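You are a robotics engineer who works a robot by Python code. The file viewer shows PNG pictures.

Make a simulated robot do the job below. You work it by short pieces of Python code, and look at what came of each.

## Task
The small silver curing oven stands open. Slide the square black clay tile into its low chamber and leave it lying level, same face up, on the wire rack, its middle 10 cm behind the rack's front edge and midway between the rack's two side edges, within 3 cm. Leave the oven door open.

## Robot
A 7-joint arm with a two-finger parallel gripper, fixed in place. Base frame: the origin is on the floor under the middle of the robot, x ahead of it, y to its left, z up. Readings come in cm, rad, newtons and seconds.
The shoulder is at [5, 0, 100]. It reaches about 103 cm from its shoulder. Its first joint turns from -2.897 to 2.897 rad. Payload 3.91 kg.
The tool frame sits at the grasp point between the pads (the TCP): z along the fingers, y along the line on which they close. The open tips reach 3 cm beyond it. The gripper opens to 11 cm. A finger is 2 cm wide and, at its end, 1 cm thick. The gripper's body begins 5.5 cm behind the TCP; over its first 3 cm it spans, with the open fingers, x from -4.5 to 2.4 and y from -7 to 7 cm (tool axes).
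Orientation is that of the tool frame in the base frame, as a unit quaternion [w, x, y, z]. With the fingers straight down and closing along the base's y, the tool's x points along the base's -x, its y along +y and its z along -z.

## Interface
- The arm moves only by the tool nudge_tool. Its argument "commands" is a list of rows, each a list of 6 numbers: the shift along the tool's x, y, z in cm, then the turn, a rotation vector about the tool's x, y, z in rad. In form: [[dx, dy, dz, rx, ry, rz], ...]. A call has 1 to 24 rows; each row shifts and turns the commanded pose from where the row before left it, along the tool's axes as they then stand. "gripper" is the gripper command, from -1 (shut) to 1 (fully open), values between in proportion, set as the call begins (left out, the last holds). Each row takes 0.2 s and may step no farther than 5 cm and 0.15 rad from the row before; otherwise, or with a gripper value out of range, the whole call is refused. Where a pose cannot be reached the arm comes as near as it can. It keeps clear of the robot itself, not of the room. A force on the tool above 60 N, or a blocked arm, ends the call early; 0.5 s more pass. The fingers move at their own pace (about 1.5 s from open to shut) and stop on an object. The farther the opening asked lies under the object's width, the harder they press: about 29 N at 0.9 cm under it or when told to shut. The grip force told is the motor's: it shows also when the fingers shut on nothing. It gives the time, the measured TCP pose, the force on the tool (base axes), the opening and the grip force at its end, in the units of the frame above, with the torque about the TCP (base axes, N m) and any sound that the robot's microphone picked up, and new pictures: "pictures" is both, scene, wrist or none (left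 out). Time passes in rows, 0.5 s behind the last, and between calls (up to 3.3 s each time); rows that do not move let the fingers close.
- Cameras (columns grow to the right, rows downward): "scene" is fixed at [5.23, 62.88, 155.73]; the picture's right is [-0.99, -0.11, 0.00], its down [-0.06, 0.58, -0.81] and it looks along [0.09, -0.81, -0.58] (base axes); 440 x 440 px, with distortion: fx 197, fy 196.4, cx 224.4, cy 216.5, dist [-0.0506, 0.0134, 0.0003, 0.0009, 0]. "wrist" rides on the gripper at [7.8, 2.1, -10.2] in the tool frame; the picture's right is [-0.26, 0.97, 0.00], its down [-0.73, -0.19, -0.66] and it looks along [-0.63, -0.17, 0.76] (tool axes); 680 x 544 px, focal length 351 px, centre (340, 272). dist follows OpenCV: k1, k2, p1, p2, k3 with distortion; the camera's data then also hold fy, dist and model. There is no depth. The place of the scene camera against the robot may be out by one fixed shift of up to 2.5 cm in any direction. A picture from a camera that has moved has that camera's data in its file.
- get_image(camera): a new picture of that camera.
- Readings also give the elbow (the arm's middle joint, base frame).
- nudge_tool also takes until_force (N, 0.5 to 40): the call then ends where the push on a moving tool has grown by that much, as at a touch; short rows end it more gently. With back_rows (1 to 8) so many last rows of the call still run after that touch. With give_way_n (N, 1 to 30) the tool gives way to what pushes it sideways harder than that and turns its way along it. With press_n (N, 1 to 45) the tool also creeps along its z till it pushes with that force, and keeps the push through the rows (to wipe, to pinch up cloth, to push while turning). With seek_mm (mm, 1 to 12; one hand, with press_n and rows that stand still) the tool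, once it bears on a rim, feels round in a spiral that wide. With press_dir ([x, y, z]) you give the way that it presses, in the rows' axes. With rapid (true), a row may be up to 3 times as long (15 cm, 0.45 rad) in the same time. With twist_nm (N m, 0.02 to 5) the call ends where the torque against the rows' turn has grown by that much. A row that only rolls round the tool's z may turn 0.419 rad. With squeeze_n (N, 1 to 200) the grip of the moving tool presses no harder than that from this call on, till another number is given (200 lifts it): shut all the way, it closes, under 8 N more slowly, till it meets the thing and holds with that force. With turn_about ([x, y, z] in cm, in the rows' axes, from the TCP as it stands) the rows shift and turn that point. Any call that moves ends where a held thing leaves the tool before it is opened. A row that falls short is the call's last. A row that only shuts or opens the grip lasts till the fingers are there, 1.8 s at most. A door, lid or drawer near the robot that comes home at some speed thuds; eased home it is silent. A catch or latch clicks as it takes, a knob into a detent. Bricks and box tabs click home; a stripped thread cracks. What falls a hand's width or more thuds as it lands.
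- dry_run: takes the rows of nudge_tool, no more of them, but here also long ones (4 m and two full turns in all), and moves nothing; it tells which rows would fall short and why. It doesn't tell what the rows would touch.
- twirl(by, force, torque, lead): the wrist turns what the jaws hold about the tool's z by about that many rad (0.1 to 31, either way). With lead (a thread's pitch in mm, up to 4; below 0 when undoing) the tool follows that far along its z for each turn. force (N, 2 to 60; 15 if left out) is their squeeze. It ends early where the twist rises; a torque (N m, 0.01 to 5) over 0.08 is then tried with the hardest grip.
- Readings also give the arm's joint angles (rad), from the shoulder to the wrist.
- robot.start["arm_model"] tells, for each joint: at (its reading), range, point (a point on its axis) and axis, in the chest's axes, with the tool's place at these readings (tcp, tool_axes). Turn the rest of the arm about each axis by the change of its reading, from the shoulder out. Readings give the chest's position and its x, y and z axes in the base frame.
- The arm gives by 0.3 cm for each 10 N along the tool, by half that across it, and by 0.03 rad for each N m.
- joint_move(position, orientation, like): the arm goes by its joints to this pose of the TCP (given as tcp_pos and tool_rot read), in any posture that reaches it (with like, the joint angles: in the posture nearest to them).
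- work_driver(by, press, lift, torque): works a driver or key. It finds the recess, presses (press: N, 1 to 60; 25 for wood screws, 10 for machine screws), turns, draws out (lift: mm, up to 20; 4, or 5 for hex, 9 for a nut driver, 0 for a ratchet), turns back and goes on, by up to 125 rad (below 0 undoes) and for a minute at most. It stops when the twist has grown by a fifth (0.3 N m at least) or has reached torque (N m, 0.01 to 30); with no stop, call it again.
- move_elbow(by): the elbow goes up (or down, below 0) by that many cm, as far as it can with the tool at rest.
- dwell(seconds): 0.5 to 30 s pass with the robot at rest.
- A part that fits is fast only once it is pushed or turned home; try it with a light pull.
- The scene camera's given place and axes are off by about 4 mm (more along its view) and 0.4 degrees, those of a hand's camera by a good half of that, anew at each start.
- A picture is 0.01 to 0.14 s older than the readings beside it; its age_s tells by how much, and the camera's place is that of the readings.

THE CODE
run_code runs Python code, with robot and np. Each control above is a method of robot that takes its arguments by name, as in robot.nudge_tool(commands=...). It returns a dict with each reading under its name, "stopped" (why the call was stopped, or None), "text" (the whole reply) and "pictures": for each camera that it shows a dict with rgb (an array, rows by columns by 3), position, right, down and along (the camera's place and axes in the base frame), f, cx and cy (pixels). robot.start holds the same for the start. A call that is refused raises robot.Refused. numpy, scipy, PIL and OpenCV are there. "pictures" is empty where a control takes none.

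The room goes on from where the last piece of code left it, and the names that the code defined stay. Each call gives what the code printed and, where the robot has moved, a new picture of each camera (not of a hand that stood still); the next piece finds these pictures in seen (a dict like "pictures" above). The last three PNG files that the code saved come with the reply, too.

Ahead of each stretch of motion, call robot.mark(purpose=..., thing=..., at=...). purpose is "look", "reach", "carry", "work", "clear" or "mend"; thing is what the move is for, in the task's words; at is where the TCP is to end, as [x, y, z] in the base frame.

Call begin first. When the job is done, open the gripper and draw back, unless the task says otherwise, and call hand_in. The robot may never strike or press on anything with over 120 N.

Request:
begin()

```text
The code runs in /workdir/runs/start0.
t: 0.0
tcp_pos: [32.1, -29.96, 117.23]
tool_rot: [0.0, 0.0, 1.0, 0.0]
contact_force: [-1.0, 0.6, 0.6]
ft_torque: [-0.01, 0.04, 0.0]
width: 11.01
grasp_force: 0.1
joint angles: [0.808, -0.08, -0.026, 1.859, -0.002, 1.363, -0.833]
elbow: [5.11, -0.35, 141.93]
chest position: [0.14, 0.02, 99.93]
chest axes: [[1.0, 0.0, 0.0], [0.0, 1.0, 0.0], [0.0, 0.0, 1.0]]
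at 0 s; pictures: scene, wrist
```

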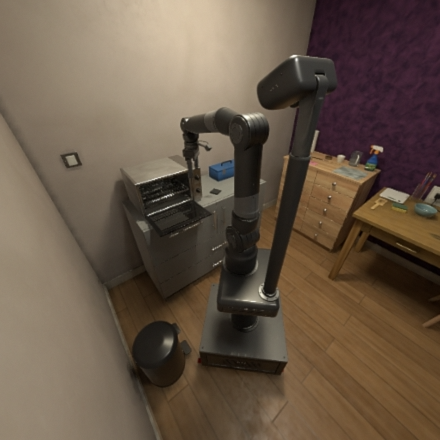

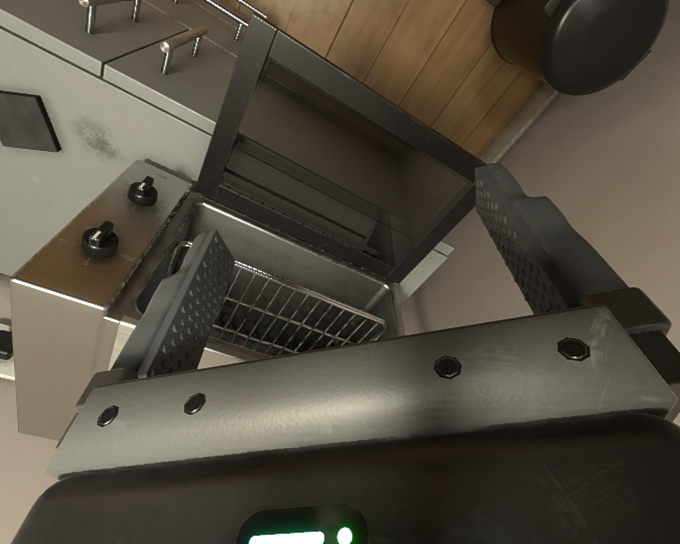

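```python
import numpy as np, cv2
from PIL import Image
s=robot.start
for k,v in s.items():
    if k!='pictures': print(k,v)
for c,p in s['pictures'].items():
    print(c,{k:(v if k!='rgb' else v.shape) for k,v in p.items()})
sc=s['pictures']['scene']['rgb']
Image.fromarray(sc[110:290,100:280]).resize((1080,1080),Image.BICUBIC).save('a.png')
Image.fromarray(s['pictures']['wrist']['rgb']).resize((1360,1088),Image.BICUBIC).save('b.png')
```

```text
stopped None
text t: 0.0
tcp_pos: [32.1, -29.96, 117.23]
tool_rot: [0.0, 0.0, 1.0, 0.0]
contact_force: [-1.0, 0.6, 0.6]
ft_torque: [-0.01, 0.04, 0.0]
width: 11.01
grasp_force: 0.1
joint angles: [0.808, -0.08, -0.026, 1.859, -0.002, 1.363, -0.833]
elbow: [5.11, -0.35, 141.93]
chest position: [0.14, 0.02, 99.93]
chest axes: [[1.0, 0.0, 0.0], [0.0, 1.0, 0.0], [0.0, 0.0, 1.0]]
t 0.0
tcp_pos [32.1, -29.96, 117.23]
tool_rot [0.0, 0.0, 1.0, 0.0]
contact_force [-1.0, 0.6, 0.6]
ft_torque [-0.01, 0.04, 0.0]
width 11.01
grasp_force 0.1
joint angles [0.808, -0.08, -0.026, 1.859, -0.002, 1.363, -0.833]
elbow [5.11, -0.35, 141.93]
chest position [0.14, 0.02, 99.93]
chest axes [[1.0, 0.0, 0.0], [0.0, 1.0, 0.0], [0.0, 0.0, 1.0]]
arm_model {'at': [0.80756, -0.08029, -0.02583, 1.8593, -0.00227, 1.36258, -0.8327], 'range': [[-2.86234, 2.86234], [-1.46608, 2.05949], [-2.56563, 2.56563], [0.03491, 2.56563], [-2.86234, 2.86234], [-2.00713, 2.00713], [-3.00197, 3.00197]], 'point': [[5.0, 0.0, -17.98], [5.0, 0.0, 0.02], [4.3, 0.73, 12.58], [5.32, -0.49, 42.21], [14.29, -10.36, 43.44], [32.2, -30.05, 37.81], [32.2, -30.05, 30.81]], 'axis': [[0.0, 0.0, -1.0], [0.7226, 0.6913, 0.0], [-0.0555, 0.0579, 0.9968], [0.7401, 0.6725, 0.0021], [0.6583, -0.7238, -0.2067], [0.7398, 0.6729, -0.0001], [0.0, -0.0001, -1.0]], 'slides': [False, False, False, False, False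, False, False], 'tcp': [32.2, -30.05, 17.31], 'tool_axes': [[-1.0, 0.0, 0.0], [0.0, 1.0, -0.0001], [0.0, -0.0001, -1.0]]}
scene {'position': array([  5.23,  62.88, 155.73]), 'right': array([-0.9943, -0.1062,  0.    ]), 'down': array([-0.0616,  0.5766, -0.8147]), 'along': array([ 0.0865, -0.8101, -0.5799]), 'f': 197.0, 'cx': 224.4, 'cy': 216.5, 'fy': 196.4, 'dist': array([-0.0506,  0.0134,  0.0003,  0.0009,  0.    ]), 'model': 'radial', 'age_s': 0.078, 'rgb': (440, 440, 3)}
wrist {'position': array([ 24.41, -28.07, 127.45]), 'right': array([ 2.589e-01,  9.659e-01, -1.000e-04]), 'down': array([ 0.73  , -0.1956,  0.6549]), 'along': array([ 0.6326, -0.1697, -0.7557]), 'f': 350.8, 'cx': 340.0, 'cy': 272.0, 'age_s': 0.095, 'rgb': (544, 680, 3)}
at 0 s; pictures: a.png, b.png
```

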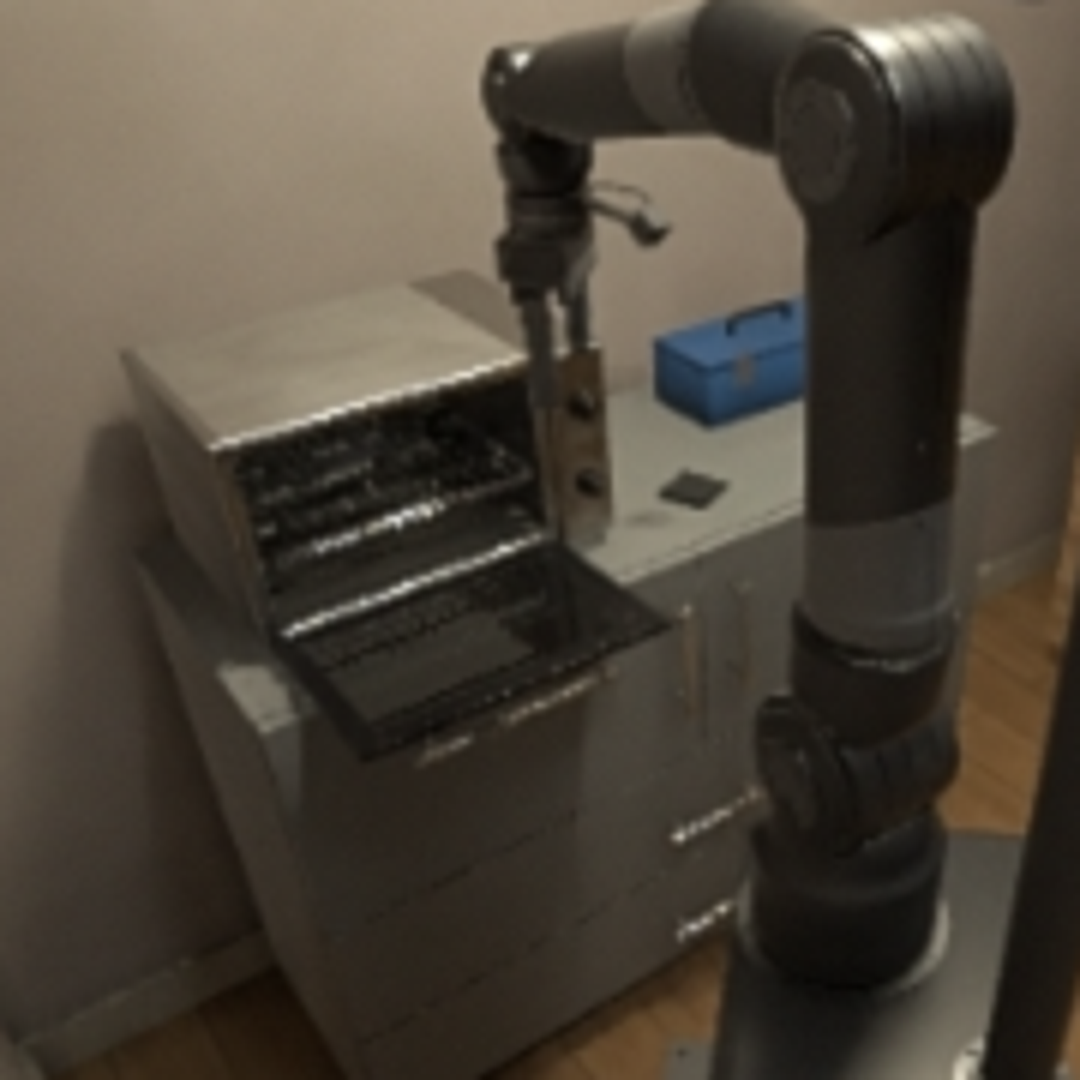

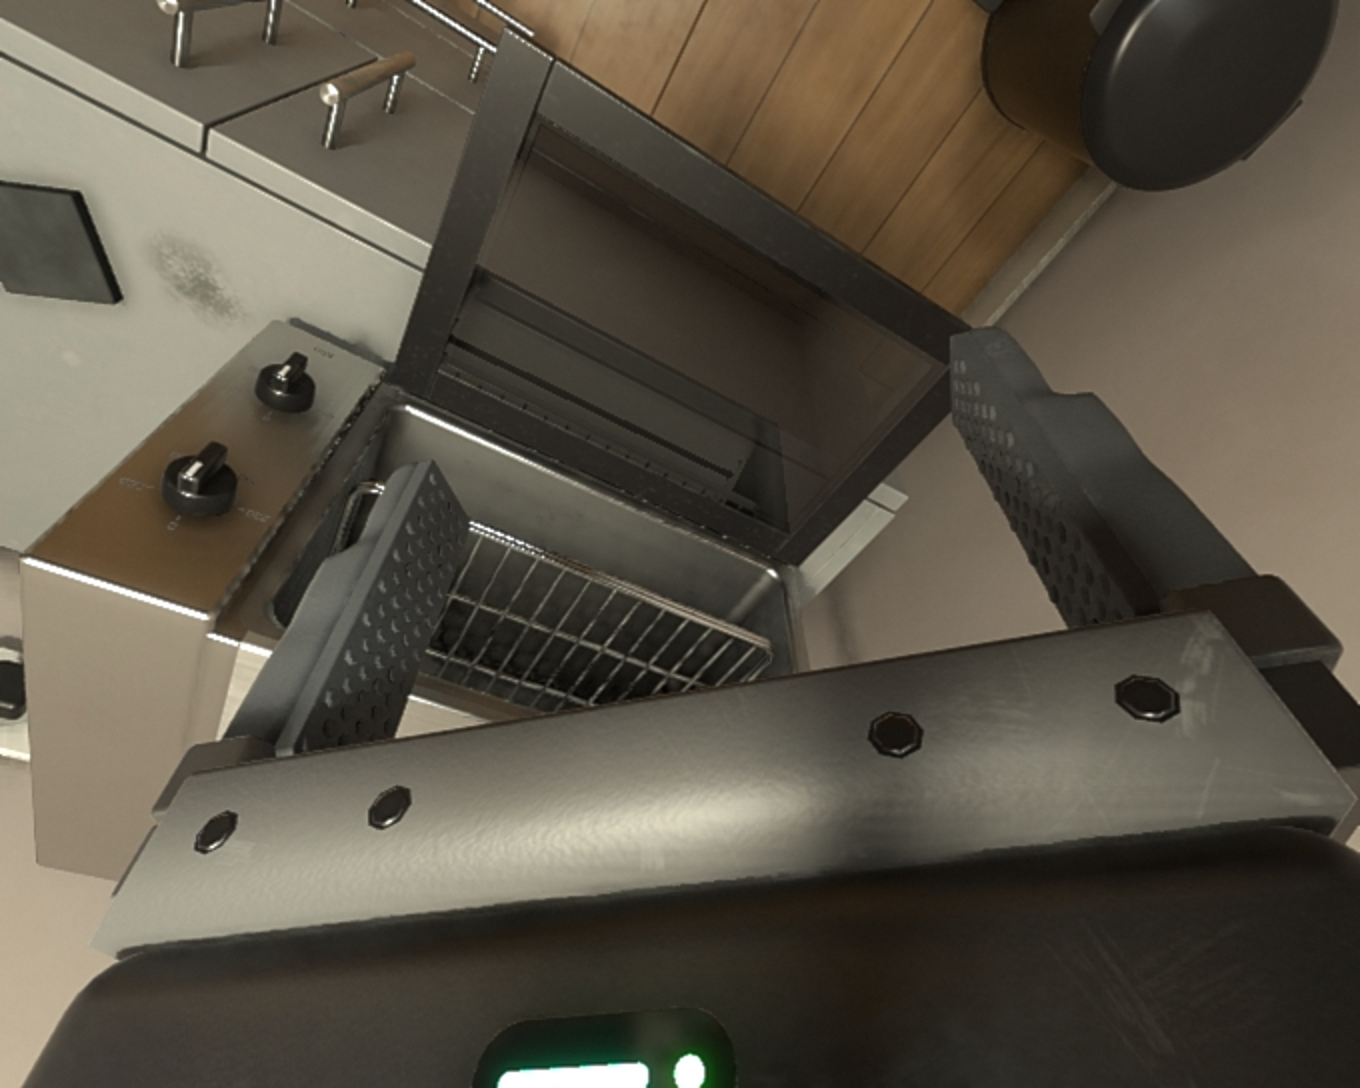

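```python
from scipy.spatial.transform import Rotation as Rot
np.set_printoptions(precision=2,suppress=True,linewidth=150)
def ray(p,uv):
    if 'dist' in p:
        K=np.array([[p['f'],0,p['cx']],[0,p['fy'],p['cy']],[0,0,1]])
        x,y=cv2.undistortPoints(np.array([[uv]],float),K,np.array(p['dist']))[0,0]
    else:
        x,y=(uv[0]-p['cx'])/p['f'],(uv[1]-p['cy'])/p['f']
    d=np.array(p['along'])+x*np.array(p['right'])+y*np.array(p['down'])
    return np.array(p['position'],float),d/np.linalg.norm(d)
def proj(p,X):
    X=np.atleast_2d(X)-p['position']
    c=np.stack([X@p['right'],X@p['down'],X@p['along']],1)
    if 'dist' in p:
        K=np.array([[p['f'],0,p['cx']],[0,p['fy'],p['cy']],[0,0,1]])
        return cv2.projectPoints(c,np.zeros(3),np.zeros(3),K,np.array(p['dist']))[0][:,0]
    return np.stack([p['cx']+p['f']*c[:,0]/c[:,2],p['cy']+p['f']*c[:,1]/c[:,2]],1)
def tri(*obs):
    A=np.zeros((3,3));b=np.zeros(3);rs=[]
    for p,uv in obs:
        o,d=ray(p,uv);M=np.eye(3)-np.outer(d,d);A+=M;b+=M@o;rs.append((o,M))
    X=np.linalg.solve(A,b)
    return X,[float(round(np.linalg.norm(M@(X-o)),2)) for o,M in rs]
def onz(p,uv,z):
    o,d=ray(p,uv);return o+d*(z-o[2])/d[2]
def crop(p,x0,y0,x1,y1,k,name,gamma=1.0):
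    im=p['rgb'][y0:y1,x0:x1]
    im=(255*(im/255.)**gamma).astype(np.uint8)
    Image.fromarray(im).resize(((x1-x0)*k,(y1-y0)*k),Image.BICUBIC).save(name)
S0=s['pictures']['scene'];W0=s['pictures']['wrist']
sa=lambda u,v:(100+u/6-0.5,110+v/6-0.5)
wb=lambda u,v:(u/2-0.5,v/2-0.5)
for n,a,b in [('top R',(601,345),(22,557)),('bot R',(610,535),(277,322)),('door R',(672,625),(507,30)),('knob up',(583,403),(200,480)),('knob low',(590,483),(287,383)),('tile near',(703,508),(80,190)),('tile left',(660,494),(120,302)),('counter corner',(262,730),(893,512)),('tray L',(283,635),(778,572)),('tray R',(545,535),(402,405))]:
    print(n,*tri((S0,sa(*a)),(W0,wb(*b))))
crop(S0,195,170,235,210,24,'a.png')
crop(W0,0,60,120,180,8,'b.png')
crop(W0,130,170,430,390,4,'c.png',0.7)
```

```text
top R [ 33.69 -53.81 109.6 ] [0.32, 0.32]
bot R [ 35.46 -58.23  83.68] [0.37, 0.37]
door R [ 24.79 -37.22  85.53] [0.73, 0.73]
knob up [ 35.43 -51.54 103.86] [0.17, 0.17]
knob low [ 35.98 -53.03  93.48] [0.35, 0.35]
tile near [ 25.27 -63.6   84.8 ] [0.8, 0.8]
tile left [ 30.96 -65.49  85.57] [0.83, 0.83]
counter corner [ 62.82 -20.51  82.04] [0.49, 0.49]
tray L [ 63.73 -30.54  86.13] [0.06, 0.06]
tray R [ 41.33 -51.24  87.48] [0.36, 0.36]
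at 0 s; pictures: a.png, b.png, c.png
```

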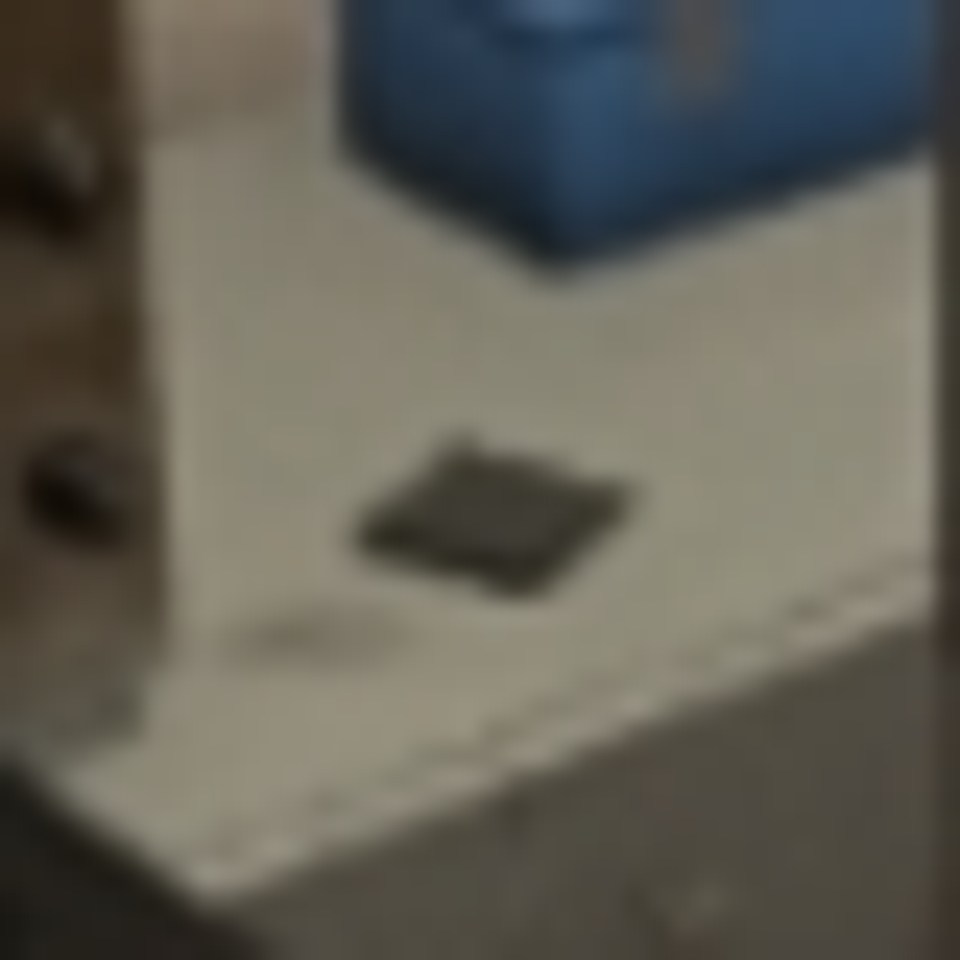

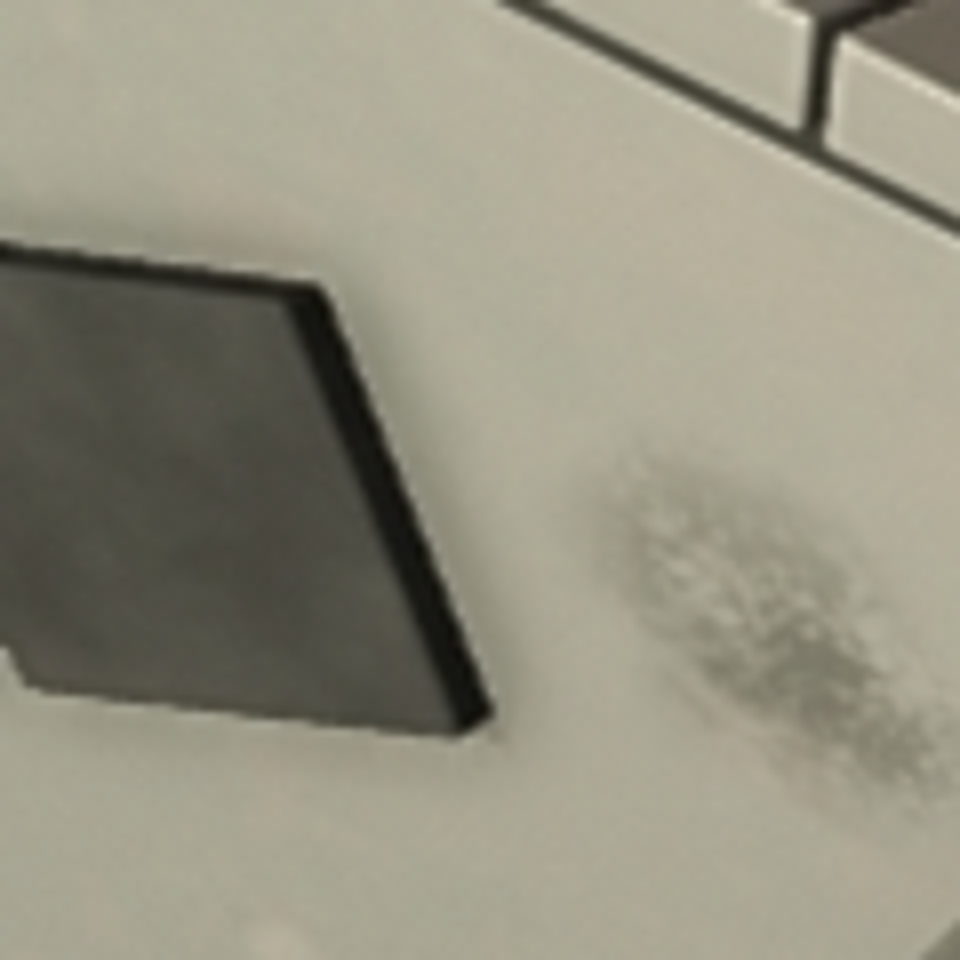

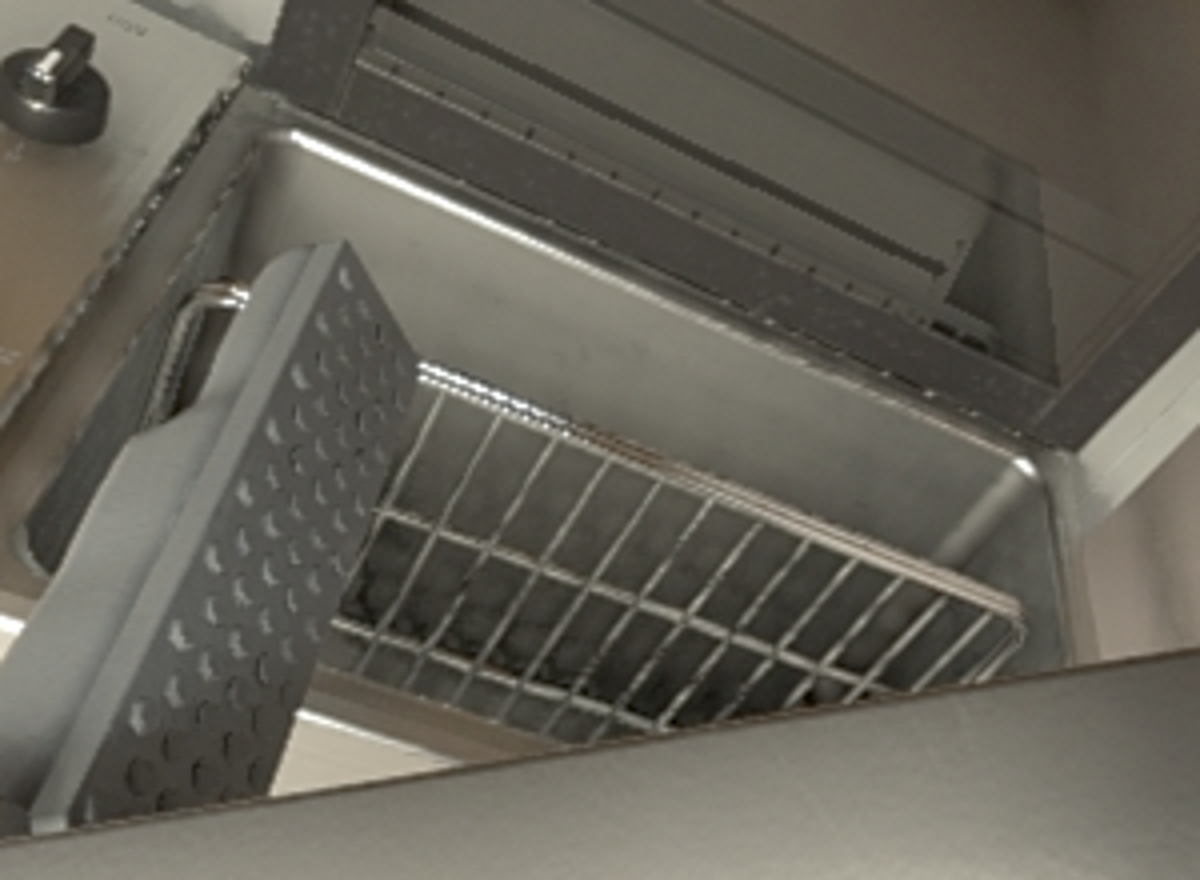

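```python
tb=lambda u,v:(u/8-0.5,60+v/8-0.5)
for z in (82,83,84):
    P=[onz(W0,tb(*q),z+0.8) for q in [(283,300),(457,738),(25,685)]]
    e=[onz(W0,wb(*q),z) for q in [(0,17),(205,125),(430,245),(908,497)]]
    print(z,np.array(P),np.linalg.norm(P[0]-P[1]),np.linalg.norm(P[2]-P[1]),np.degrees(np.arctan2(*(P[1]-P[0])[1::-1])),np.degrees(np.arctan2(*(P[2]-P[1])[1::-1])))
    print(onz(W0,tb(495,714),z),onz(W0,tb(322,283),z))
    print(np.array(e))
# average several scene pictures
ims=[robot.get_image(camera='scene')['pictures']['scene']['rgb'].astype(float) for i in range(6)]
S1=dict(S0);S1['rgb']=np.mean(ims,0).astype(np.uint8)
crop(S1,115,145,220,245,10,'a.png',0.6)
crop(S1,170,110,225,190,14,'b.png',0.6)
```

```text
82 [[ 26.19 -65.7   82.8 ]
 [ 32.3  -68.29  82.8 ]
 [ 29.79 -74.31  82.8 ]] 6.632908128879545 6.525053760567357 -22.95610951085036 -112.63689423503095
[ 32.27 -68.1   82.  ] [ 26.18 -65.63  82.  ]
[[ 18.29 -63.02  82.  ]
 [ 25.2  -56.1   82.  ]
 [ 34.41 -47.01  82.  ]
 [ 62.25 -19.2   82.  ]]
83 [[ 26.15 -64.86  83.8 ]
 [ 32.12 -67.39  83.8 ]
 [ 29.67 -73.28  83.8 ]] 6.484354755332397 6.378915938382222 -22.956109510850172 -112.63689423503081
[ 32.1  -67.22  83.  ] [ 26.15 -64.8   83.  ]
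[[ 18.43 -62.25  83.  ]
 [ 25.18 -55.49  83.  ]
 [ 34.19 -46.59  83.  ]
 [ 61.41 -19.4   83.  ]]
84 [[ 26.11 -64.02  84.8 ]
 [ 31.95 -66.49  84.8 ]
 [ 29.55 -72.24  84.8 ]] 6.335801381785272 6.2327781161970375 -22.956109510850297 -112.63689423503092
[ 31.93 -66.34  84.  ] [ 26.11 -63.97  84.  ]
[[ 18.56 -61.48  84.  ]
 [ 25.17 -54.87  84.  ]
 [ 33.97 -46.18  84.  ]
 [ 60.58 -19.59  84.  ]]
at 0 s; pictures: a.png, b.png
```

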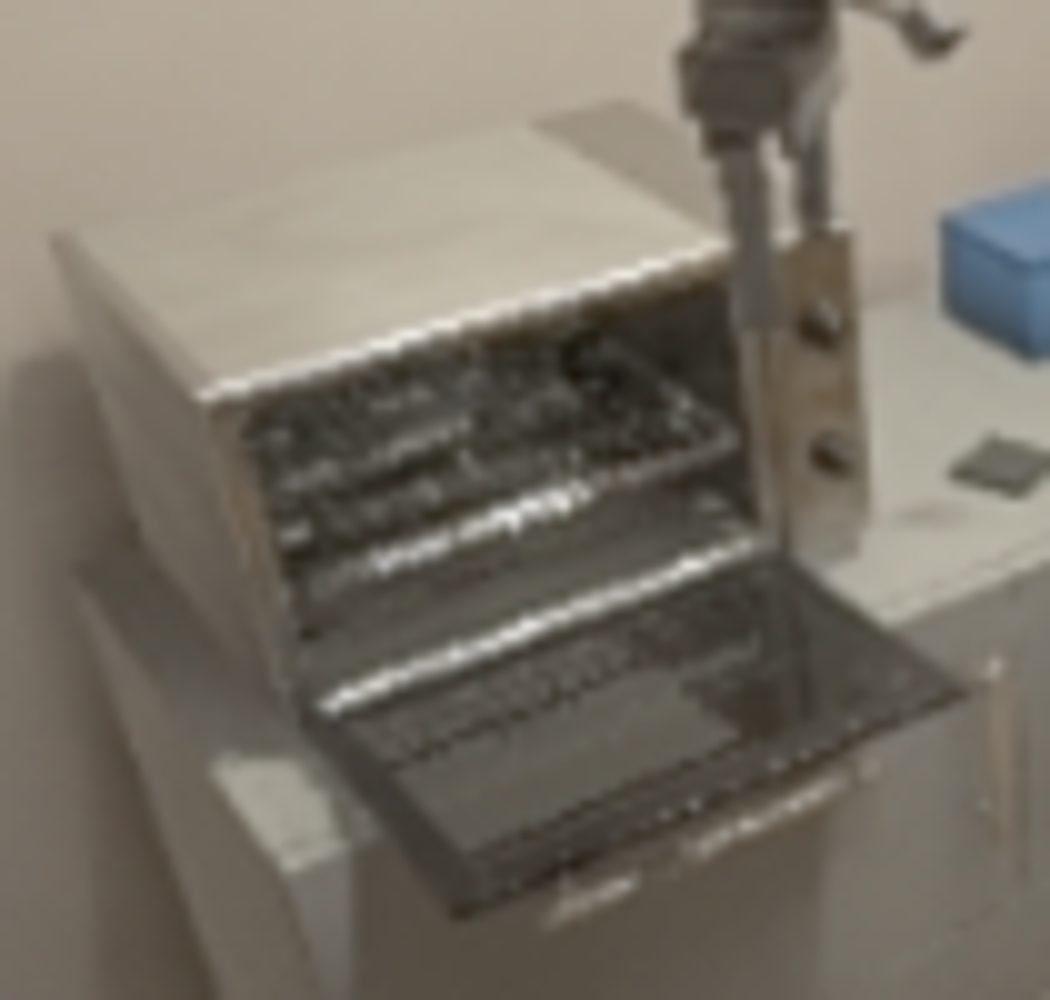

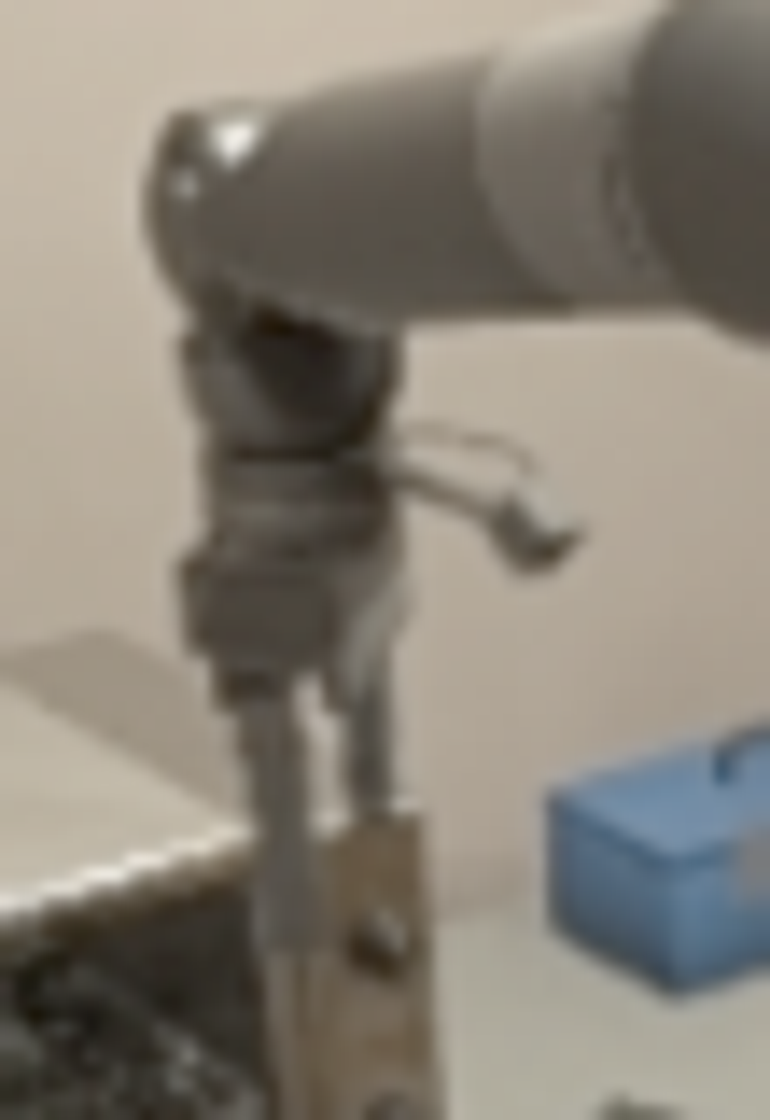

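```python
for X in [(24.41,-28.07,127.45),(32.1,-23.96,114.23),(32.2,-30.05,137.8),(32.1,-23,122.7)]:
    print(X,(proj(S0,np.array(X))[0]+0.5-[170,110])*14)
sc2=lambda u,v:(115+u/10-0.5,145+v/10-0.5)
wc=lambda u,v:(130+u/4-0.5,170+v/4-0.5)
U=np.array([1,1,0])/2**.5;N=np.array([1,-1,0])/2**.5
for n,a,b in [('rack R',(738,440),(190,288)),('rack L',(298,592),(1027,612)),('floor R',(757,540),(292,133)),('floor L',(322,708),(1030,465))]:
    X,e=tri((S0,sc2(*a)),(W0,wc(*b)));print(n,X,e,X@U,X@N)
for n,a,b in [('top R',(851,228),(22,557)),('top back R',(622,97),(38,862)),('door R',(972,690),(507,30)),('bot R',(868,535),(277,322))]:
    X,e=tri((S0,sc2(*a)),(W0,wb(*b)));print(n,X,e,X@U,X@N)
for a,b,z in [((292,133),(1030,465),87),((420,372),(1010,605),96)]:
    A=onz(W0,wc(*a),z);B=onz(W0,wc(*b),z);print(A,B,np.degrees(np.arctan2(*(B-A)[1::-1])))
A=onz(W0,wb(507,30),86);B=onz(W0,wb(968,327),86);print(A,B,np.degrees(np.arctan2(*(B-A)[1::-1])))
```

```text
(24.41, -28.07, 127.45) [487.74 587.25]
(32.1, -23.96, 114.23) [271.89 990.72]
(32.2, -30.05, 137.8) [244.77 244.47]
(32.1, -23, 122.7) [238.96 769.62]
rack R [ 42.13 -52.16  94.8 ] [0.28, 0.28] -7.090576751877321 66.66855977131041
rack L [ 63.8  -31.67  93.81] [0.08, 0.08] 22.716294357631444 67.50691007056128
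floor R [ 41.3  -50.82  87.86] [0.39, 0.39] -6.729038667270795 65.13682671984418
floor L [ 63.86 -30.79  85.98] [0.06, 0.06] 23.385194964587033 66.9254980980759
top R [ 33.92 -54.46 109.15] [0.33, 0.33] -14.523139844517315 62.4892505393565
top back R [ 55.44 -76.84 108.77] [0.9, 0.9] -15.130045714502568 93.53495480485192
door R [ 24.72 -37.21  85.67] [0.8, 0.8] -8.825157786354609 43.791220800986814
bot R [ 35.18 -57.57  84.64] [0.39, 0.39] -15.828897455745544 65.5868084985045
[ 42.1  -51.37  87.  ] [ 62.97 -30.73  87.  ] 44.6853132929909
[ 46.16 -46.57  96.  ] [ 60.61 -31.91  96.  ] 45.414518204159066
[ 25.5  -36.98  86.  ] [ 46.52 -15.7   86.  ] 45.343829147103975
at 0 s; pictures: none, as the robot has not moved
```

```python
from scipy.optimize import least_squares
am=s['arm_model'];q0=np.array(am['at']);ch=np.array([0,0,100.])
def fk(q,full=False):
    R=np.eye(3);t=np.zeros(3);pts=[]
    for i in range(7):
        p=np.array(am['point'][i]);a=np.array(am['axis'][i]);a/=np.linalg.norm(a)
        pts.append(R@p+t+ch)
        Ri=Rot.from_rotvec(a*(q[i]-q0[i])).as_matrix()
        t=t+R@(p-Ri@p);R=R@Ri
    P=R@np.array(am['tcp'])+t+ch;Rt=R@np.array(am['tool_axes']).T
    return (P,Rt,np.array(pts)) if full else (P,Rt)
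def Rtool(az,pitch):
    a,t=np.radians(az),np.radians(pitch)
    z=np.array([np.cos(a)*np.cos(t),np.sin(a)*np.cos(t),-np.sin(t)]);y=np.array([-np.sin(a),np.cos(a),0])
    return np.stack([np.cross(y,z),y,z],1)
def quat(R):
    x,y,z,w=Rot.from_matrix(R).as_quat();return [float(w),float(x),float(y),float(z)]
lo,hi=np.array(am['range']).T
def ik(P,R,qi,w=np.array([.1,.1,1,.1,.1,.1,.1])):
    def f(q):
        p,r=fk(q);return np.r_[p-P,30*Rot.from_matrix(r@R.T).as_rotvec(),0.1*w*(q-qi)]
    return least_squares(f,qi,bounds=(lo,hi)).x
Rg=Rtool(-23,22);Pb=np.array([28,-69.5,82])-7*np.array([.92,-.39,0])+[0,0,9]
qb=ik(Pb,Rg,np.array([1.5,.9,0,1.4,1.2,-1,-1.2]));print(qb,fk(qb)[0])
qb2=ik(Pb,Rg,np.array([1.5,.9,0,1.4,-1.2,-1,1.2]));print(qb2,fk(qb2)[0])
Po=8*U+73*N+[0,0,96.5];Ro=Rtool(-45,22)
qo=ik(Po,Ro,np.array([.7,.6,0,1.8,0,-.5,0]));print(qo)
for q1 in (qb,qb2):
  for t in np.linspace(0,1,11):
    p,r=fk(q0+(q1-q0)*t);print(round(t,1),p,'U,N',round(p@U,1),round(p@N,1),'z',r[:,2],'y',r[:,1])
```

```text
[ 1.6   0.76  0.01  1.73  1.62  1.03 -2.42] [ 21.56 -66.77  91.  ]
[ 1.59  0.76 -0.    1.73 -1.52 -1.04  0.72] [ 21.56 -66.77  91.  ]
[ 0.7   0.52 -0.    2.01  0.15 -0.57 -0.09]
0.0 [ 32.2  -30.05 117.31] U,N 1.5 44.0 z [ 0. -0. -1.] y [ 0.  1. -0.]
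0.1 [ 33.92 -31.92 114.58] U,N 1.4 46.6 z [ 0.1   0.12 -0.99] y [-0.05  0.99  0.12]
0.2 [ 35.36 -34.29 112.07] U,N 0.8 49.3 z [ 0.22  0.22 -0.95] y [-0.09  0.98  0.2 ]
0.3 [ 36.41 -37.21 109.74] U,N -0.6 52.1 z [ 0.35  0.27 -0.89] y [-0.12  0.96  0.25]
0.4 [ 36.91 -40.68 107.5 ] U,N -2.7 54.9 z [ 0.49  0.29 -0.82] y [-0.13  0.96  0.26]
0.5 [ 36.73 -44.67 105.28] U,N -5.6 57.6 z [ 0.62  0.27 -0.74] y [-0.12  0.96  0.24]
0.6 [ 35.72 -49.07 102.96] U,N -9.4 60.0 z [ 0.73  0.2  -0.65] y [-0.08  0.97  0.21]
0.7 [ 33.75 -53.72 100.46] U,N -14.1 61.8 z [ 0.82  0.09 -0.57] y [-0.    0.99  0.16]
0.8 [ 30.74 -58.39  97.68] U,N -19.5 63.0 z [ 0.87 -0.04 -0.49] y [0.11 0.99 0.11]
0.9 [ 26.67 -62.83  94.55] U,N -25.6 63.3 z [ 0.88 -0.2  -0.42] y [0.24 0.97 0.05]
1.0 [ 21.56 -66.77  91.  ] U,N -32.0 62.5 z [ 0.85 -0.36 -0.37] y [0.39 0.92 0.  ]
0.0 [ 32.2  -30.05 117.31] U,N 1.5 44.0 z [ 0. -0. -1.] y [ 0.  1. -0.]
0.1 [ 31.77 -38.94 114.82] U,N -5.1 50.0 z [-0.   -0.22 -0.98] y [ 0.18  0.96 -0.22]
0.2 [ 30.75 -47.26 112.94] U,N -11.7 55.2 z [-0.   -0.42 -0.91] y [ 0.3   0.87 -0.4 ]
0.3 [ 29.53 -54.68 111.35] U,N -17.8 59.5 z [ 0.02 -0.58 -0.82] y [ 0.39  0.76 -0.53]
0.4 [ 28.41 -60.93 109.7 ] U,N -23.0 63.2 z [ 0.07 -0.69 -0.72] y [ 0.45  0.66 -0.6 ]
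0.5 [ 27.48 -65.83 107.68] U,N -27.1 66.0 z [ 0.17 -0.76 -0.62] y [ 0.5   0.61 -0.61]
0.6 [ 26.7  -69.23 105.1 ] U,N -30.1 67.8 z [ 0.29 -0.78 -0.55] y [ 0.54  0.61 -0.58]
0.7 [ 25.93 -71.03 101.92] U,N -31.9 68.6 z [ 0.44 -0.75 -0.5 ] y [ 0.55  0.66 -0.51]
0.8 [ 24.95 -71.17  98.29] U,N -32.7 68.0 z [ 0.59 -0.66 -0.46] y [ 0.54  0.75 -0.39]
0.9 [ 23.55 -69.69  94.53] U,N -32.6 65.9 z [ 0.73 -0.53 -0.43] y [ 0.49  0.85 -0.22]
1.0 [ 21.56 -66.77  91.  ] U,N -32.0 62.5 z [ 0.85 -0.36 -0.37] y [0.39 0.92 0.  ]
at 0 s; pictures: none, as the robot has not moved
```

```python
def Rq(q): return Rot.from_quat([q[1],q[2],q[3],q[0]]).as_matrix()
def rows_of(poses,P,R):
    out=[]
    for p,r in poses:
        out.append([float(v) for v in np.r_[R.T@(np.array(p)-P),Rot.from_matrix(R.T@r).as_rotvec()]]);P,R=np.array(p),r
    return out
UN=lambda u,n,z:u*U+n*N+np.array([0,0,z])
P0=np.array(s['tcp_pos']);R0=Rq(s['tool_rot'])
f=np.array([.92,-.39,0])
T=np.array([28,-69.5,82])
poses=[(UN(-13,48,106),Rtool(-20,48)),(Pb,Rg),(T-3*f+[0,0,2],Rg),(T-6*f+[0,0,8],Rg),(UN(-20,49,97),Rtool(-32,22)),(UN(8,52,97),Ro),(UN(8,73,97),Ro),(UN(8,73,95),Ro),(UN(8,50,97),Ro)]
r=robot.dry_run(commands=rows_of(poses,P0,R0));print(r['text'])
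```

```text
would fall short: row 6, 7, 9 (row 6: joint 4 at its end (1 is at the shoulder); short by 14.2 cm and 0.105 rad; no clear posture reaches the last pose from here; it does with the tool turned by [0.087, 0.175, -0.175] rad about the base axes)
at 0 s; pictures: scene, wrist
```

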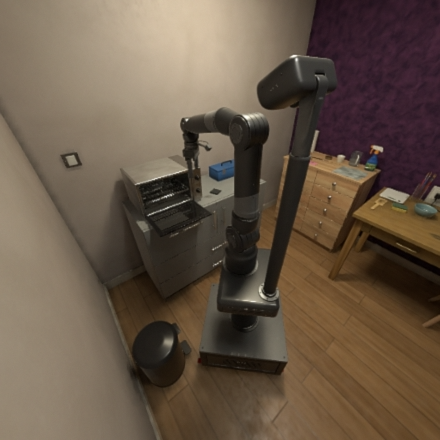

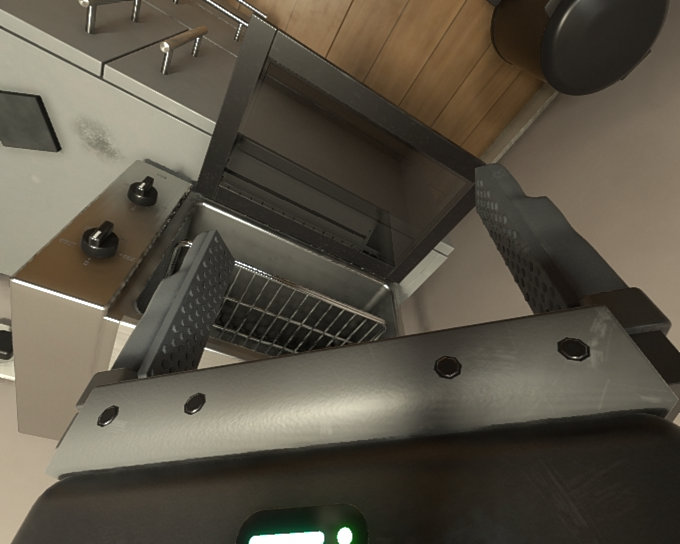

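```python
q=q0.copy();q[3]=hi[3];p,r,pts=fk(q,True);print('min wrist dist',np.linalg.norm(pts[5]-pts[1]))
path=[(Pb,Rg),(T-3*f+[0,0,2],Rg),(T-6*f+[0,0,8],Rg),(UN(-24,54,96),Rtool(-26,22)),(UN(-16,51,97),Rtool(-28,22)),(UN(-6,51.5,97),Rtool(-32,22)),(UN(2,54,97),Rtool(-38,22)),(UN(8,58,97),Ro),(UN(8,65,97),Ro),(UN(8,73,97),Ro),(UN(8,73,95),Ro),(UN(8,56,97),Ro)]
for qs in (qb,qb2):
    q=qs.copy()
    for P,R in path:
        q=ik(P,R,q);p,r,pts=fk(q,True);print(q,round(np.linalg.norm(p-P),2),pts[3])
    print()
```

```text
min wrist dist 30.939554136355596
[ 1.6   0.76  0.01  1.73  1.62  1.03 -2.42] 0.0 [  4.26 -31.7  127.86]
[ 1.53  0.91  0.01  1.65  1.71  1.   -2.51] 0.0 [  6.33 -35.5  122.79]
[ 1.58  0.78  0.01  1.71  1.64  1.02 -2.43] 0.0 [  4.75 -32.35 127.11]
[ 1.6   0.47  0.01  2.12  1.73  1.02 -2.55] 0.0 [  4.4  -22.52 135.7 ]
[ 1.51  0.32  0.01  2.35  1.91  0.98 -2.67] 0.0 [  6.16 -17.   138.62]
[ 1.24  0.23  0.01  2.52  2.32  0.89 -2.83] 0.0 [  9.43 -12.64 140.03]
[ 0.86  0.22 -0.05  2.53  2.82  0.81 -3.  ] 0.0 [ 13.29  -9.98 140.17]
[-0.41  0.67 -1.24  2.43  2.86  0.79 -2.34] 0.0 [ 31.26   7.29 132.23]
[-0.31  0.83 -1.24  2.24  2.75  0.77 -2.12] 0.0 [ 36.44   6.2  127.46]
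[-0.2   0.98 -1.23  2.    2.66  0.72 -1.91] 0.0 [ 40.56   3.37 122.47]
[-0.2   1.04 -1.23  2.01  2.7   0.76 -1.89] 0.0 [ 41.83   3.55 120.3 ]
[-0.47  0.67 -1.29  2.48  2.86  0.82 -2.34] 0.0 [ 30.73   8.66 132.32]

[ 1.59  0.76 -0.    1.73 -1.52 -1.04  0.72] 0.0 [  4.53 -31.7  127.86]
[ 1.52  0.91 -0.    1.65 -1.42 -1.01  0.63] 0.0 [  6.62 -35.48 122.8 ]
[ 1.57  0.78 -0.    1.71 -1.5  -1.03  0.71] 0.0 [  5.02 -32.35 127.11]
[ 1.59  0.47 -0.    2.12 -1.41 -1.02  0.59] 0.0 [  4.61 -22.52 135.7 ]
[ 1.49  0.32 -0.    2.35 -1.23 -0.98  0.48] 0.0 [  6.32 -16.98 138.62]
[ 1.22  0.23  0.    2.52 -0.83 -0.89  0.31] 0.0 [  9.54 -12.6  140.03]
[ 0.91  0.22  0.    2.53 -0.31 -0.81  0.13] 0.0 [ 12.97 -10.23 140.17]
[ 0.66  0.28  0.    2.43  0.17 -0.76 -0.08] 0.0 [ 17.1   -9.44 139.32]
[ 0.68  0.38  0.    2.24  0.16 -0.67 -0.08] 0.0 [ 20.08 -12.27 137.47]
[ 0.7   0.51  0.    2.    0.15 -0.56 -0.1 ] 0.0 [ 23.35 -15.43 134.74]
[ 0.7   0.55  0.    2.01  0.15 -0.6  -0.09] 0.0 [ 24.32 -16.25 133.83]
[ 0.66  0.25  0.    2.48  0.18 -0.78 -0.08] 0.0 [ 16.22  -8.62 139.77]
at 0 s; pictures: none, as the robot has not moved
```

```python
def grip_pts(w=11):
    g=[]
    for sy in(-1,1):
        for x in(-1,1):
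            for z in(3,0,-3): g.append((x,sy*(w/2+1.2),z))
        for x in(-4.5,2.5):
            for z in(-5.5,-8.5,-13): g.append((x,sy*7.3,z))
    for dx in(-2,2):
        for dy in(-2,2):
            for dz in(-2,2): g.append((8.4+dx,2.3+dy,-11+dz))
    return np.array(g)
boxes={'oven':([-16,62.5,81],[26,96,109.5]),'knobs':([-14,59.5,89],[-8,64,106]),'door':([-9.5,43,81],[25,66,87]),'counter':([-90,56.5,0],[31,100,82.5])}
def clear(P,R,w=11):
    G=grip_pts(w)@R.T+P;G=np.stack([G@U,G@N,G[:,2]],1)
    return {k:float(round(np.linalg.norm(np.maximum(0,np.maximum(np.array(a)-G,G-np.array(b))),axis=1).min(),1)) for k,(a,b) in boxes.items()}
PA=UN(-14,50,106);RA=Rtool(-42,42)
qA=ik(PA,RA,np.array([1.2,.1,0,2.2,-1.5,-.4,.8]));print(qA)
for qa,qc in((q0,qA),(qA,qb2)):
  for t in np.linspace(0,1,9):
    p,r=fk(qa+(qc-qa)*t);print(round(t,2),'U,N,z',round(p@U,1),round(p@N,1),round(p[2],1),'z',r[:,2],'y',r[:,1],clear(p,r))
def wcam(P,R):
    return dict(position=P+R@R0.T@(W0['position']-P0),right=R@R0.T@W0['right'],down=R@R0.T@W0['down'],along=R@R0.T@W0['along'],f=W0['f'],cx=340,cy=272)
print(proj(wcam(PA,RA),np.array([T,UN(-7,66.5,94),UN(23,66.5,94),UN(0,64,106),UN(-15,63,108)])))
```

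```text
[ 1.31 -0.03 -0.    2.29 -1.86 -0.44  1.47]
0.0 U,N,z 1.5 44.0 117.3 z [ 0. -0. -1.] y [ 0.  1. -0.] {'oven': 13.9, 'knobs': 14.1, 'door': 27.3, 'counter': 32.6}
0.12 U,N,z -5.5 46.8 115.7 z [-0.06 -0.26 -0.96] y [ 0.26  0.93 -0.27] {'oven': 12.3, 'knobs': 11.9, 'door': 24.0, 'counter': 30.8}
0.25 U,N,z -11.6 49.1 115.3 z [-0.09 -0.49 -0.87] y [ 0.43  0.77 -0.48] {'oven': 12.1, 'knobs': 10.8, 'door': 22.3, 'counter': 28.0}
0.38 U,N,z -16.2 51.2 115.5 z [-0.06 -0.67 -0.74] y [ 0.55  0.6  -0.58] {'oven': 9.4, 'knobs': 7.4, 'door': 22.2, 'counter': 27.0}
0.5 U,N,z -18.8 52.9 115.5 z [ 0.02 -0.78 -0.63] y [ 0.63  0.49 -0.59] {'oven': 6.5, 'knobs': 5.4, 'door': 22.9, 'counter': 26.7}
0.62 U,N,z -19.5 54.0 114.7 z [ 0.15 -0.82 -0.56] y [ 0.7   0.48 -0.53] {'oven': 4.8, 'knobs': 4.6, 'door': 22.7, 'counter': 26.4}
0.75 U,N,z -18.7 54.2 112.8 z [ 0.3  -0.79 -0.54] y [ 0.72  0.56 -0.41] {'oven': 4.5, 'knobs': 3.3, 'door': 21.2, 'counter': 25.3}
0.88 U,N,z -16.7 53.0 109.8 z [ 0.45 -0.68 -0.58] y [ 0.71  0.66 -0.23] {'oven': 6.3, 'knobs': 3.5, 'door': 18.8, 'counter': 23.3}
1.0 U,N,z -14.0 50.0 106.0 z [ 0.55 -0.5  -0.67] y [ 0.67  0.74 -0.  ] {'oven': 10.0, 'knobs': 7.0, 'door': 16.2, 'counter': 21.3}
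0.0 U,N,z -14.0 50.0 106.0 z [ 0.55 -0.5  -0.67] y [ 0.67  0.74 -0.  ] {'oven': 10.0, 'knobs': 7.0, 'door': 16.2, 'counter': 21.3}
0.12 U,N,z -15.7 52.3 104.7 z [ 0.59 -0.46 -0.66] y [0.63 0.78 0.02] {'oven': 8.0, 'knobs': 5.0, 'door': 15.2, 'counter': 19.5}
0.25 U,N,z -17.7 54.5 103.3 z [ 0.63 -0.42 -0.65] y [0.58 0.81 0.04] {'oven': 6.2, 'knobs': 3.2, 'door': 13.9, 'counter': 17.8}
0.38 U,N,z -19.8 56.5 101.7 z [ 0.68 -0.4  -0.62] y [0.54 0.84 0.05] {'oven': 4.6, 'knobs': 1.6, 'door': 12.8, 'counter': 16.2}
0.5 U,N,z -22.0 58.2 99.9 z [ 0.72 -0.38 -0.59] y [0.5  0.86 0.06] {'oven': 3.1, 'knobs': 0.7, 'door': 12.0, 'counter': 14.4}
0.62 U,N,z -24.4 59.7 97.9 z [ 0.76 -0.36 -0.54] y [0.46 0.88 0.06] {'oven': 2.1, 'knobs': 3.0, 'door': 11.8, 'counter': 12.6}
0.75 U,N,z -26.9 61.0 95.8 z [ 0.79 -0.35 -0.49] y [0.43 0.9  0.05] {'oven': 3.6, 'knobs': 5.5, 'door': 12.3, 'counter': 10.6}
0.88 U,N,z -29.4 61.9 93.5 z [ 0.83 -0.36 -0.44] y [0.41 0.91 0.03] {'oven': 6.0, 'knobs': 8.0, 'door': 13.5, 'counter': 8.6}
1.0 U,N,z -32.0 62.5 91.0 z [ 0.85 -0.36 -0.37] y [0.39 0.92 0.  ] {'oven': 8.6, 'knobs': 10.6, 'door': 15.5, 'counter': 5.9}
[[165.79  57.43]
 [421.32 106.26]
 [836.92   2.07]
 [556.36 226.32]
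 [355.88 293.75]]
at 0 s; pictures: none, as the robot has not moved
```

```python
PA=UN(-25,49,104);RA=Rtool(-32,42)
qA=ik(PA,RA,np.array([1.5,.1,0,2.2,-1.5,-.6,.8]));print(qA)
for qa,qc in((q0,qA),(qA,qb2)):
  for t in np.linspace(0,1,9):
    p,r=fk(qa+(qc-qa)*t);print(round(t,2),'U,N,z',round(p@U,1),round(p@N,1),round(p[2],1),'z',r[:,2],'y',r[:,1],clear(p,r))
print(proj(wcam(PA,RA),np.array([T,UN(-7,66.5,94),UN(23,66.5,94),UN(0,64,106),UN(-15,63,108)])))
```

```text
[ 1.59  0.18 -0.    2.1  -1.96 -0.76  1.24]
0.0 U,N,z 1.5 44.0 117.3 z [ 0. -0. -1.] y [ 0.  1. -0.] {'oven': 13.9, 'knobs': 14.1, 'door': 27.3, 'counter': 32.6}
0.12 U,N,z -7.4 48.3 115.7 z [-0.05 -0.3  -0.95] y [ 0.25  0.92 -0.3 ] {'oven': 11.1, 'knobs': 11.2, 'door': 23.8, 'counter': 30.1}
0.25 U,N,z -15.4 51.5 115.6 z [-0.08 -0.54 -0.84] y [ 0.41  0.75 -0.52] {'oven': 10.7, 'knobs': 8.6, 'door': 22.5, 'counter': 27.7}
0.38 U,N,z -21.7 54.0 116.0 z [-0.05 -0.72 -0.69] y [ 0.51  0.58 -0.64] {'oven': 6.8, 'knobs': 6.6, 'door': 24.1, 'counter': 26.9}
0.5 U,N,z -25.8 55.8 116.0 z [ 0.04 -0.82 -0.57] y [ 0.57  0.49 -0.66] {'oven': 7.1, 'knobs': 9.2, 'door': 26.0, 'counter': 26.9}
0.62 U,N,z -27.8 56.6 114.8 z [ 0.19 -0.84 -0.51] y [ 0.61  0.51 -0.61] {'oven': 7.9, 'knobs': 9.8, 'door': 26.1, 'counter': 26.1}
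0.75 U,N,z -28.0 56.1 112.0 z [ 0.36 -0.78 -0.52] y [ 0.62  0.61 -0.49] {'oven': 7.5, 'knobs': 8.9, 'door': 24.0, 'counter': 24.0}
0.88 U,N,z -27.0 53.7 108.2 z [ 0.52 -0.63 -0.58] y [ 0.59  0.75 -0.28] {'oven': 8.0, 'knobs': 7.5, 'door': 20.4, 'counter': 21.4}
1.0 U,N,z -25.0 49.0 104.0 z [ 0.63 -0.39 -0.67] y [ 0.53  0.85 -0.  ] {'oven': 12.3, 'knobs': 9.9, 'door': 16.7, 'counter': 19.3}
0.0 U,N,z -25.0 49.0 104.0 z [ 0.63 -0.39 -0.67] y [ 0.53  0.85 -0.  ] {'oven': 12.3, 'knobs': 9.9, 'door': 16.7, 'counter': 19.3}
0.12 U,N,z -25.9 50.9 102.8 z [ 0.67 -0.38 -0.64] y [0.5  0.86 0.01] {'oven': 10.8, 'knobs': 8.8, 'door': 16.2, 'counter': 17.7}
0.25 U,N,z -26.8 52.8 101.5 z [ 0.7  -0.36 -0.61] y [0.48 0.88 0.03] {'oven': 9.4, 'knobs': 7.9, 'door': 15.8, 'counter': 16.2}
0.38 U,N,z -27.6 54.6 100.0 z [ 0.74 -0.36 -0.58] y [0.45 0.89 0.03] {'oven': 8.3, 'knobs': 7.5, 'door': 15.4, 'counter': 14.8}
0.5 U,N,z -28.5 56.4 98.5 z [ 0.77 -0.35 -0.54] y [0.43 0.9  0.03] {'oven': 7.5, 'knobs': 7.6, 'door': 15.1, 'counter': 13.3}
0.62 U,N,z -29.4 58.1 96.8 z [ 0.79 -0.35 -0.5 ] y [0.42 0.91 0.03] {'oven': 7.2, 'knobs': 8.1, 'door': 14.9, 'counter': 11.7}
0.75 U,N,z -30.3 59.6 95.0 z [ 0.82 -0.35 -0.46] y [0.4  0.91 0.02] {'oven': 7.3, 'knobs': 8.9, 'door': 14.9, 'counter': 10.0}
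0.88 U,N,z -31.1 61.1 93.0 z [ 0.84 -0.35 -0.42] y [0.4  0.92 0.01] {'oven': 7.8, 'knobs': 9.7, 'door': 15.1, 'counter': 8.3}
1.0 U,N,z -32.0 62.5 91.0 z [ 0.85 -0.36 -0.37] y [0.39 0.92 0.  ] {'oven': 8.6, 'knobs': 10.6, 'door': 15.5, 'counter': 5.9}
[[242.28  55.85]
 [506.22 126.76]
 [806.45  74.21]
 [632.17 238.17]
 [469.27 297.08]]
at 0 s; pictures: none, as the robot has not moved
```

```python
PA=UN(-25.5,50.5,104);RA=Rtool(-33,42)
qA=ik(PA,RA,qA)
print(min(min(clear(*fk(q0+(qA-q0)*t)).values()) for t in np.linspace(0,1,30)))
robot.mark(purpose='reach',thing='square black clay tile',at=PA.tolist())
r=robot.joint_move(position=PA.tolist(),orientation=quat(RA),like=qA.tolist());print(r['text'])
g=robot.get_image(camera='wrist');W1=g['pictures']['wrist']
crop(W1,0,0,680,544,2,'a.png',0.8)
```

```text
6.0
t: 3.8
tcp_pos: [17.62, -53.89, 103.92]
tool_rot: [0.391, 0.26, 0.875, -0.114]
contact_force: [0.1, -0.6, -1.1]
ft_torque: [0.01, -0.01, 0.0]
width: 11.01
grasp_force: 0.0
joint angles: [1.508, 0.202, -0.073, 2.066, -1.943, -0.756, 1.265]
elbow: [5.67, -12.26, 140.32]
chest position: [0.14, 0.01, 99.93]
chest axes: [[1.0, 0.0, 0.0], [0.0, 1.0, 0.0001], [0.0, -0.0001, 1.0]]
at 4 s; pictures: scene, wrist, a.png
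```

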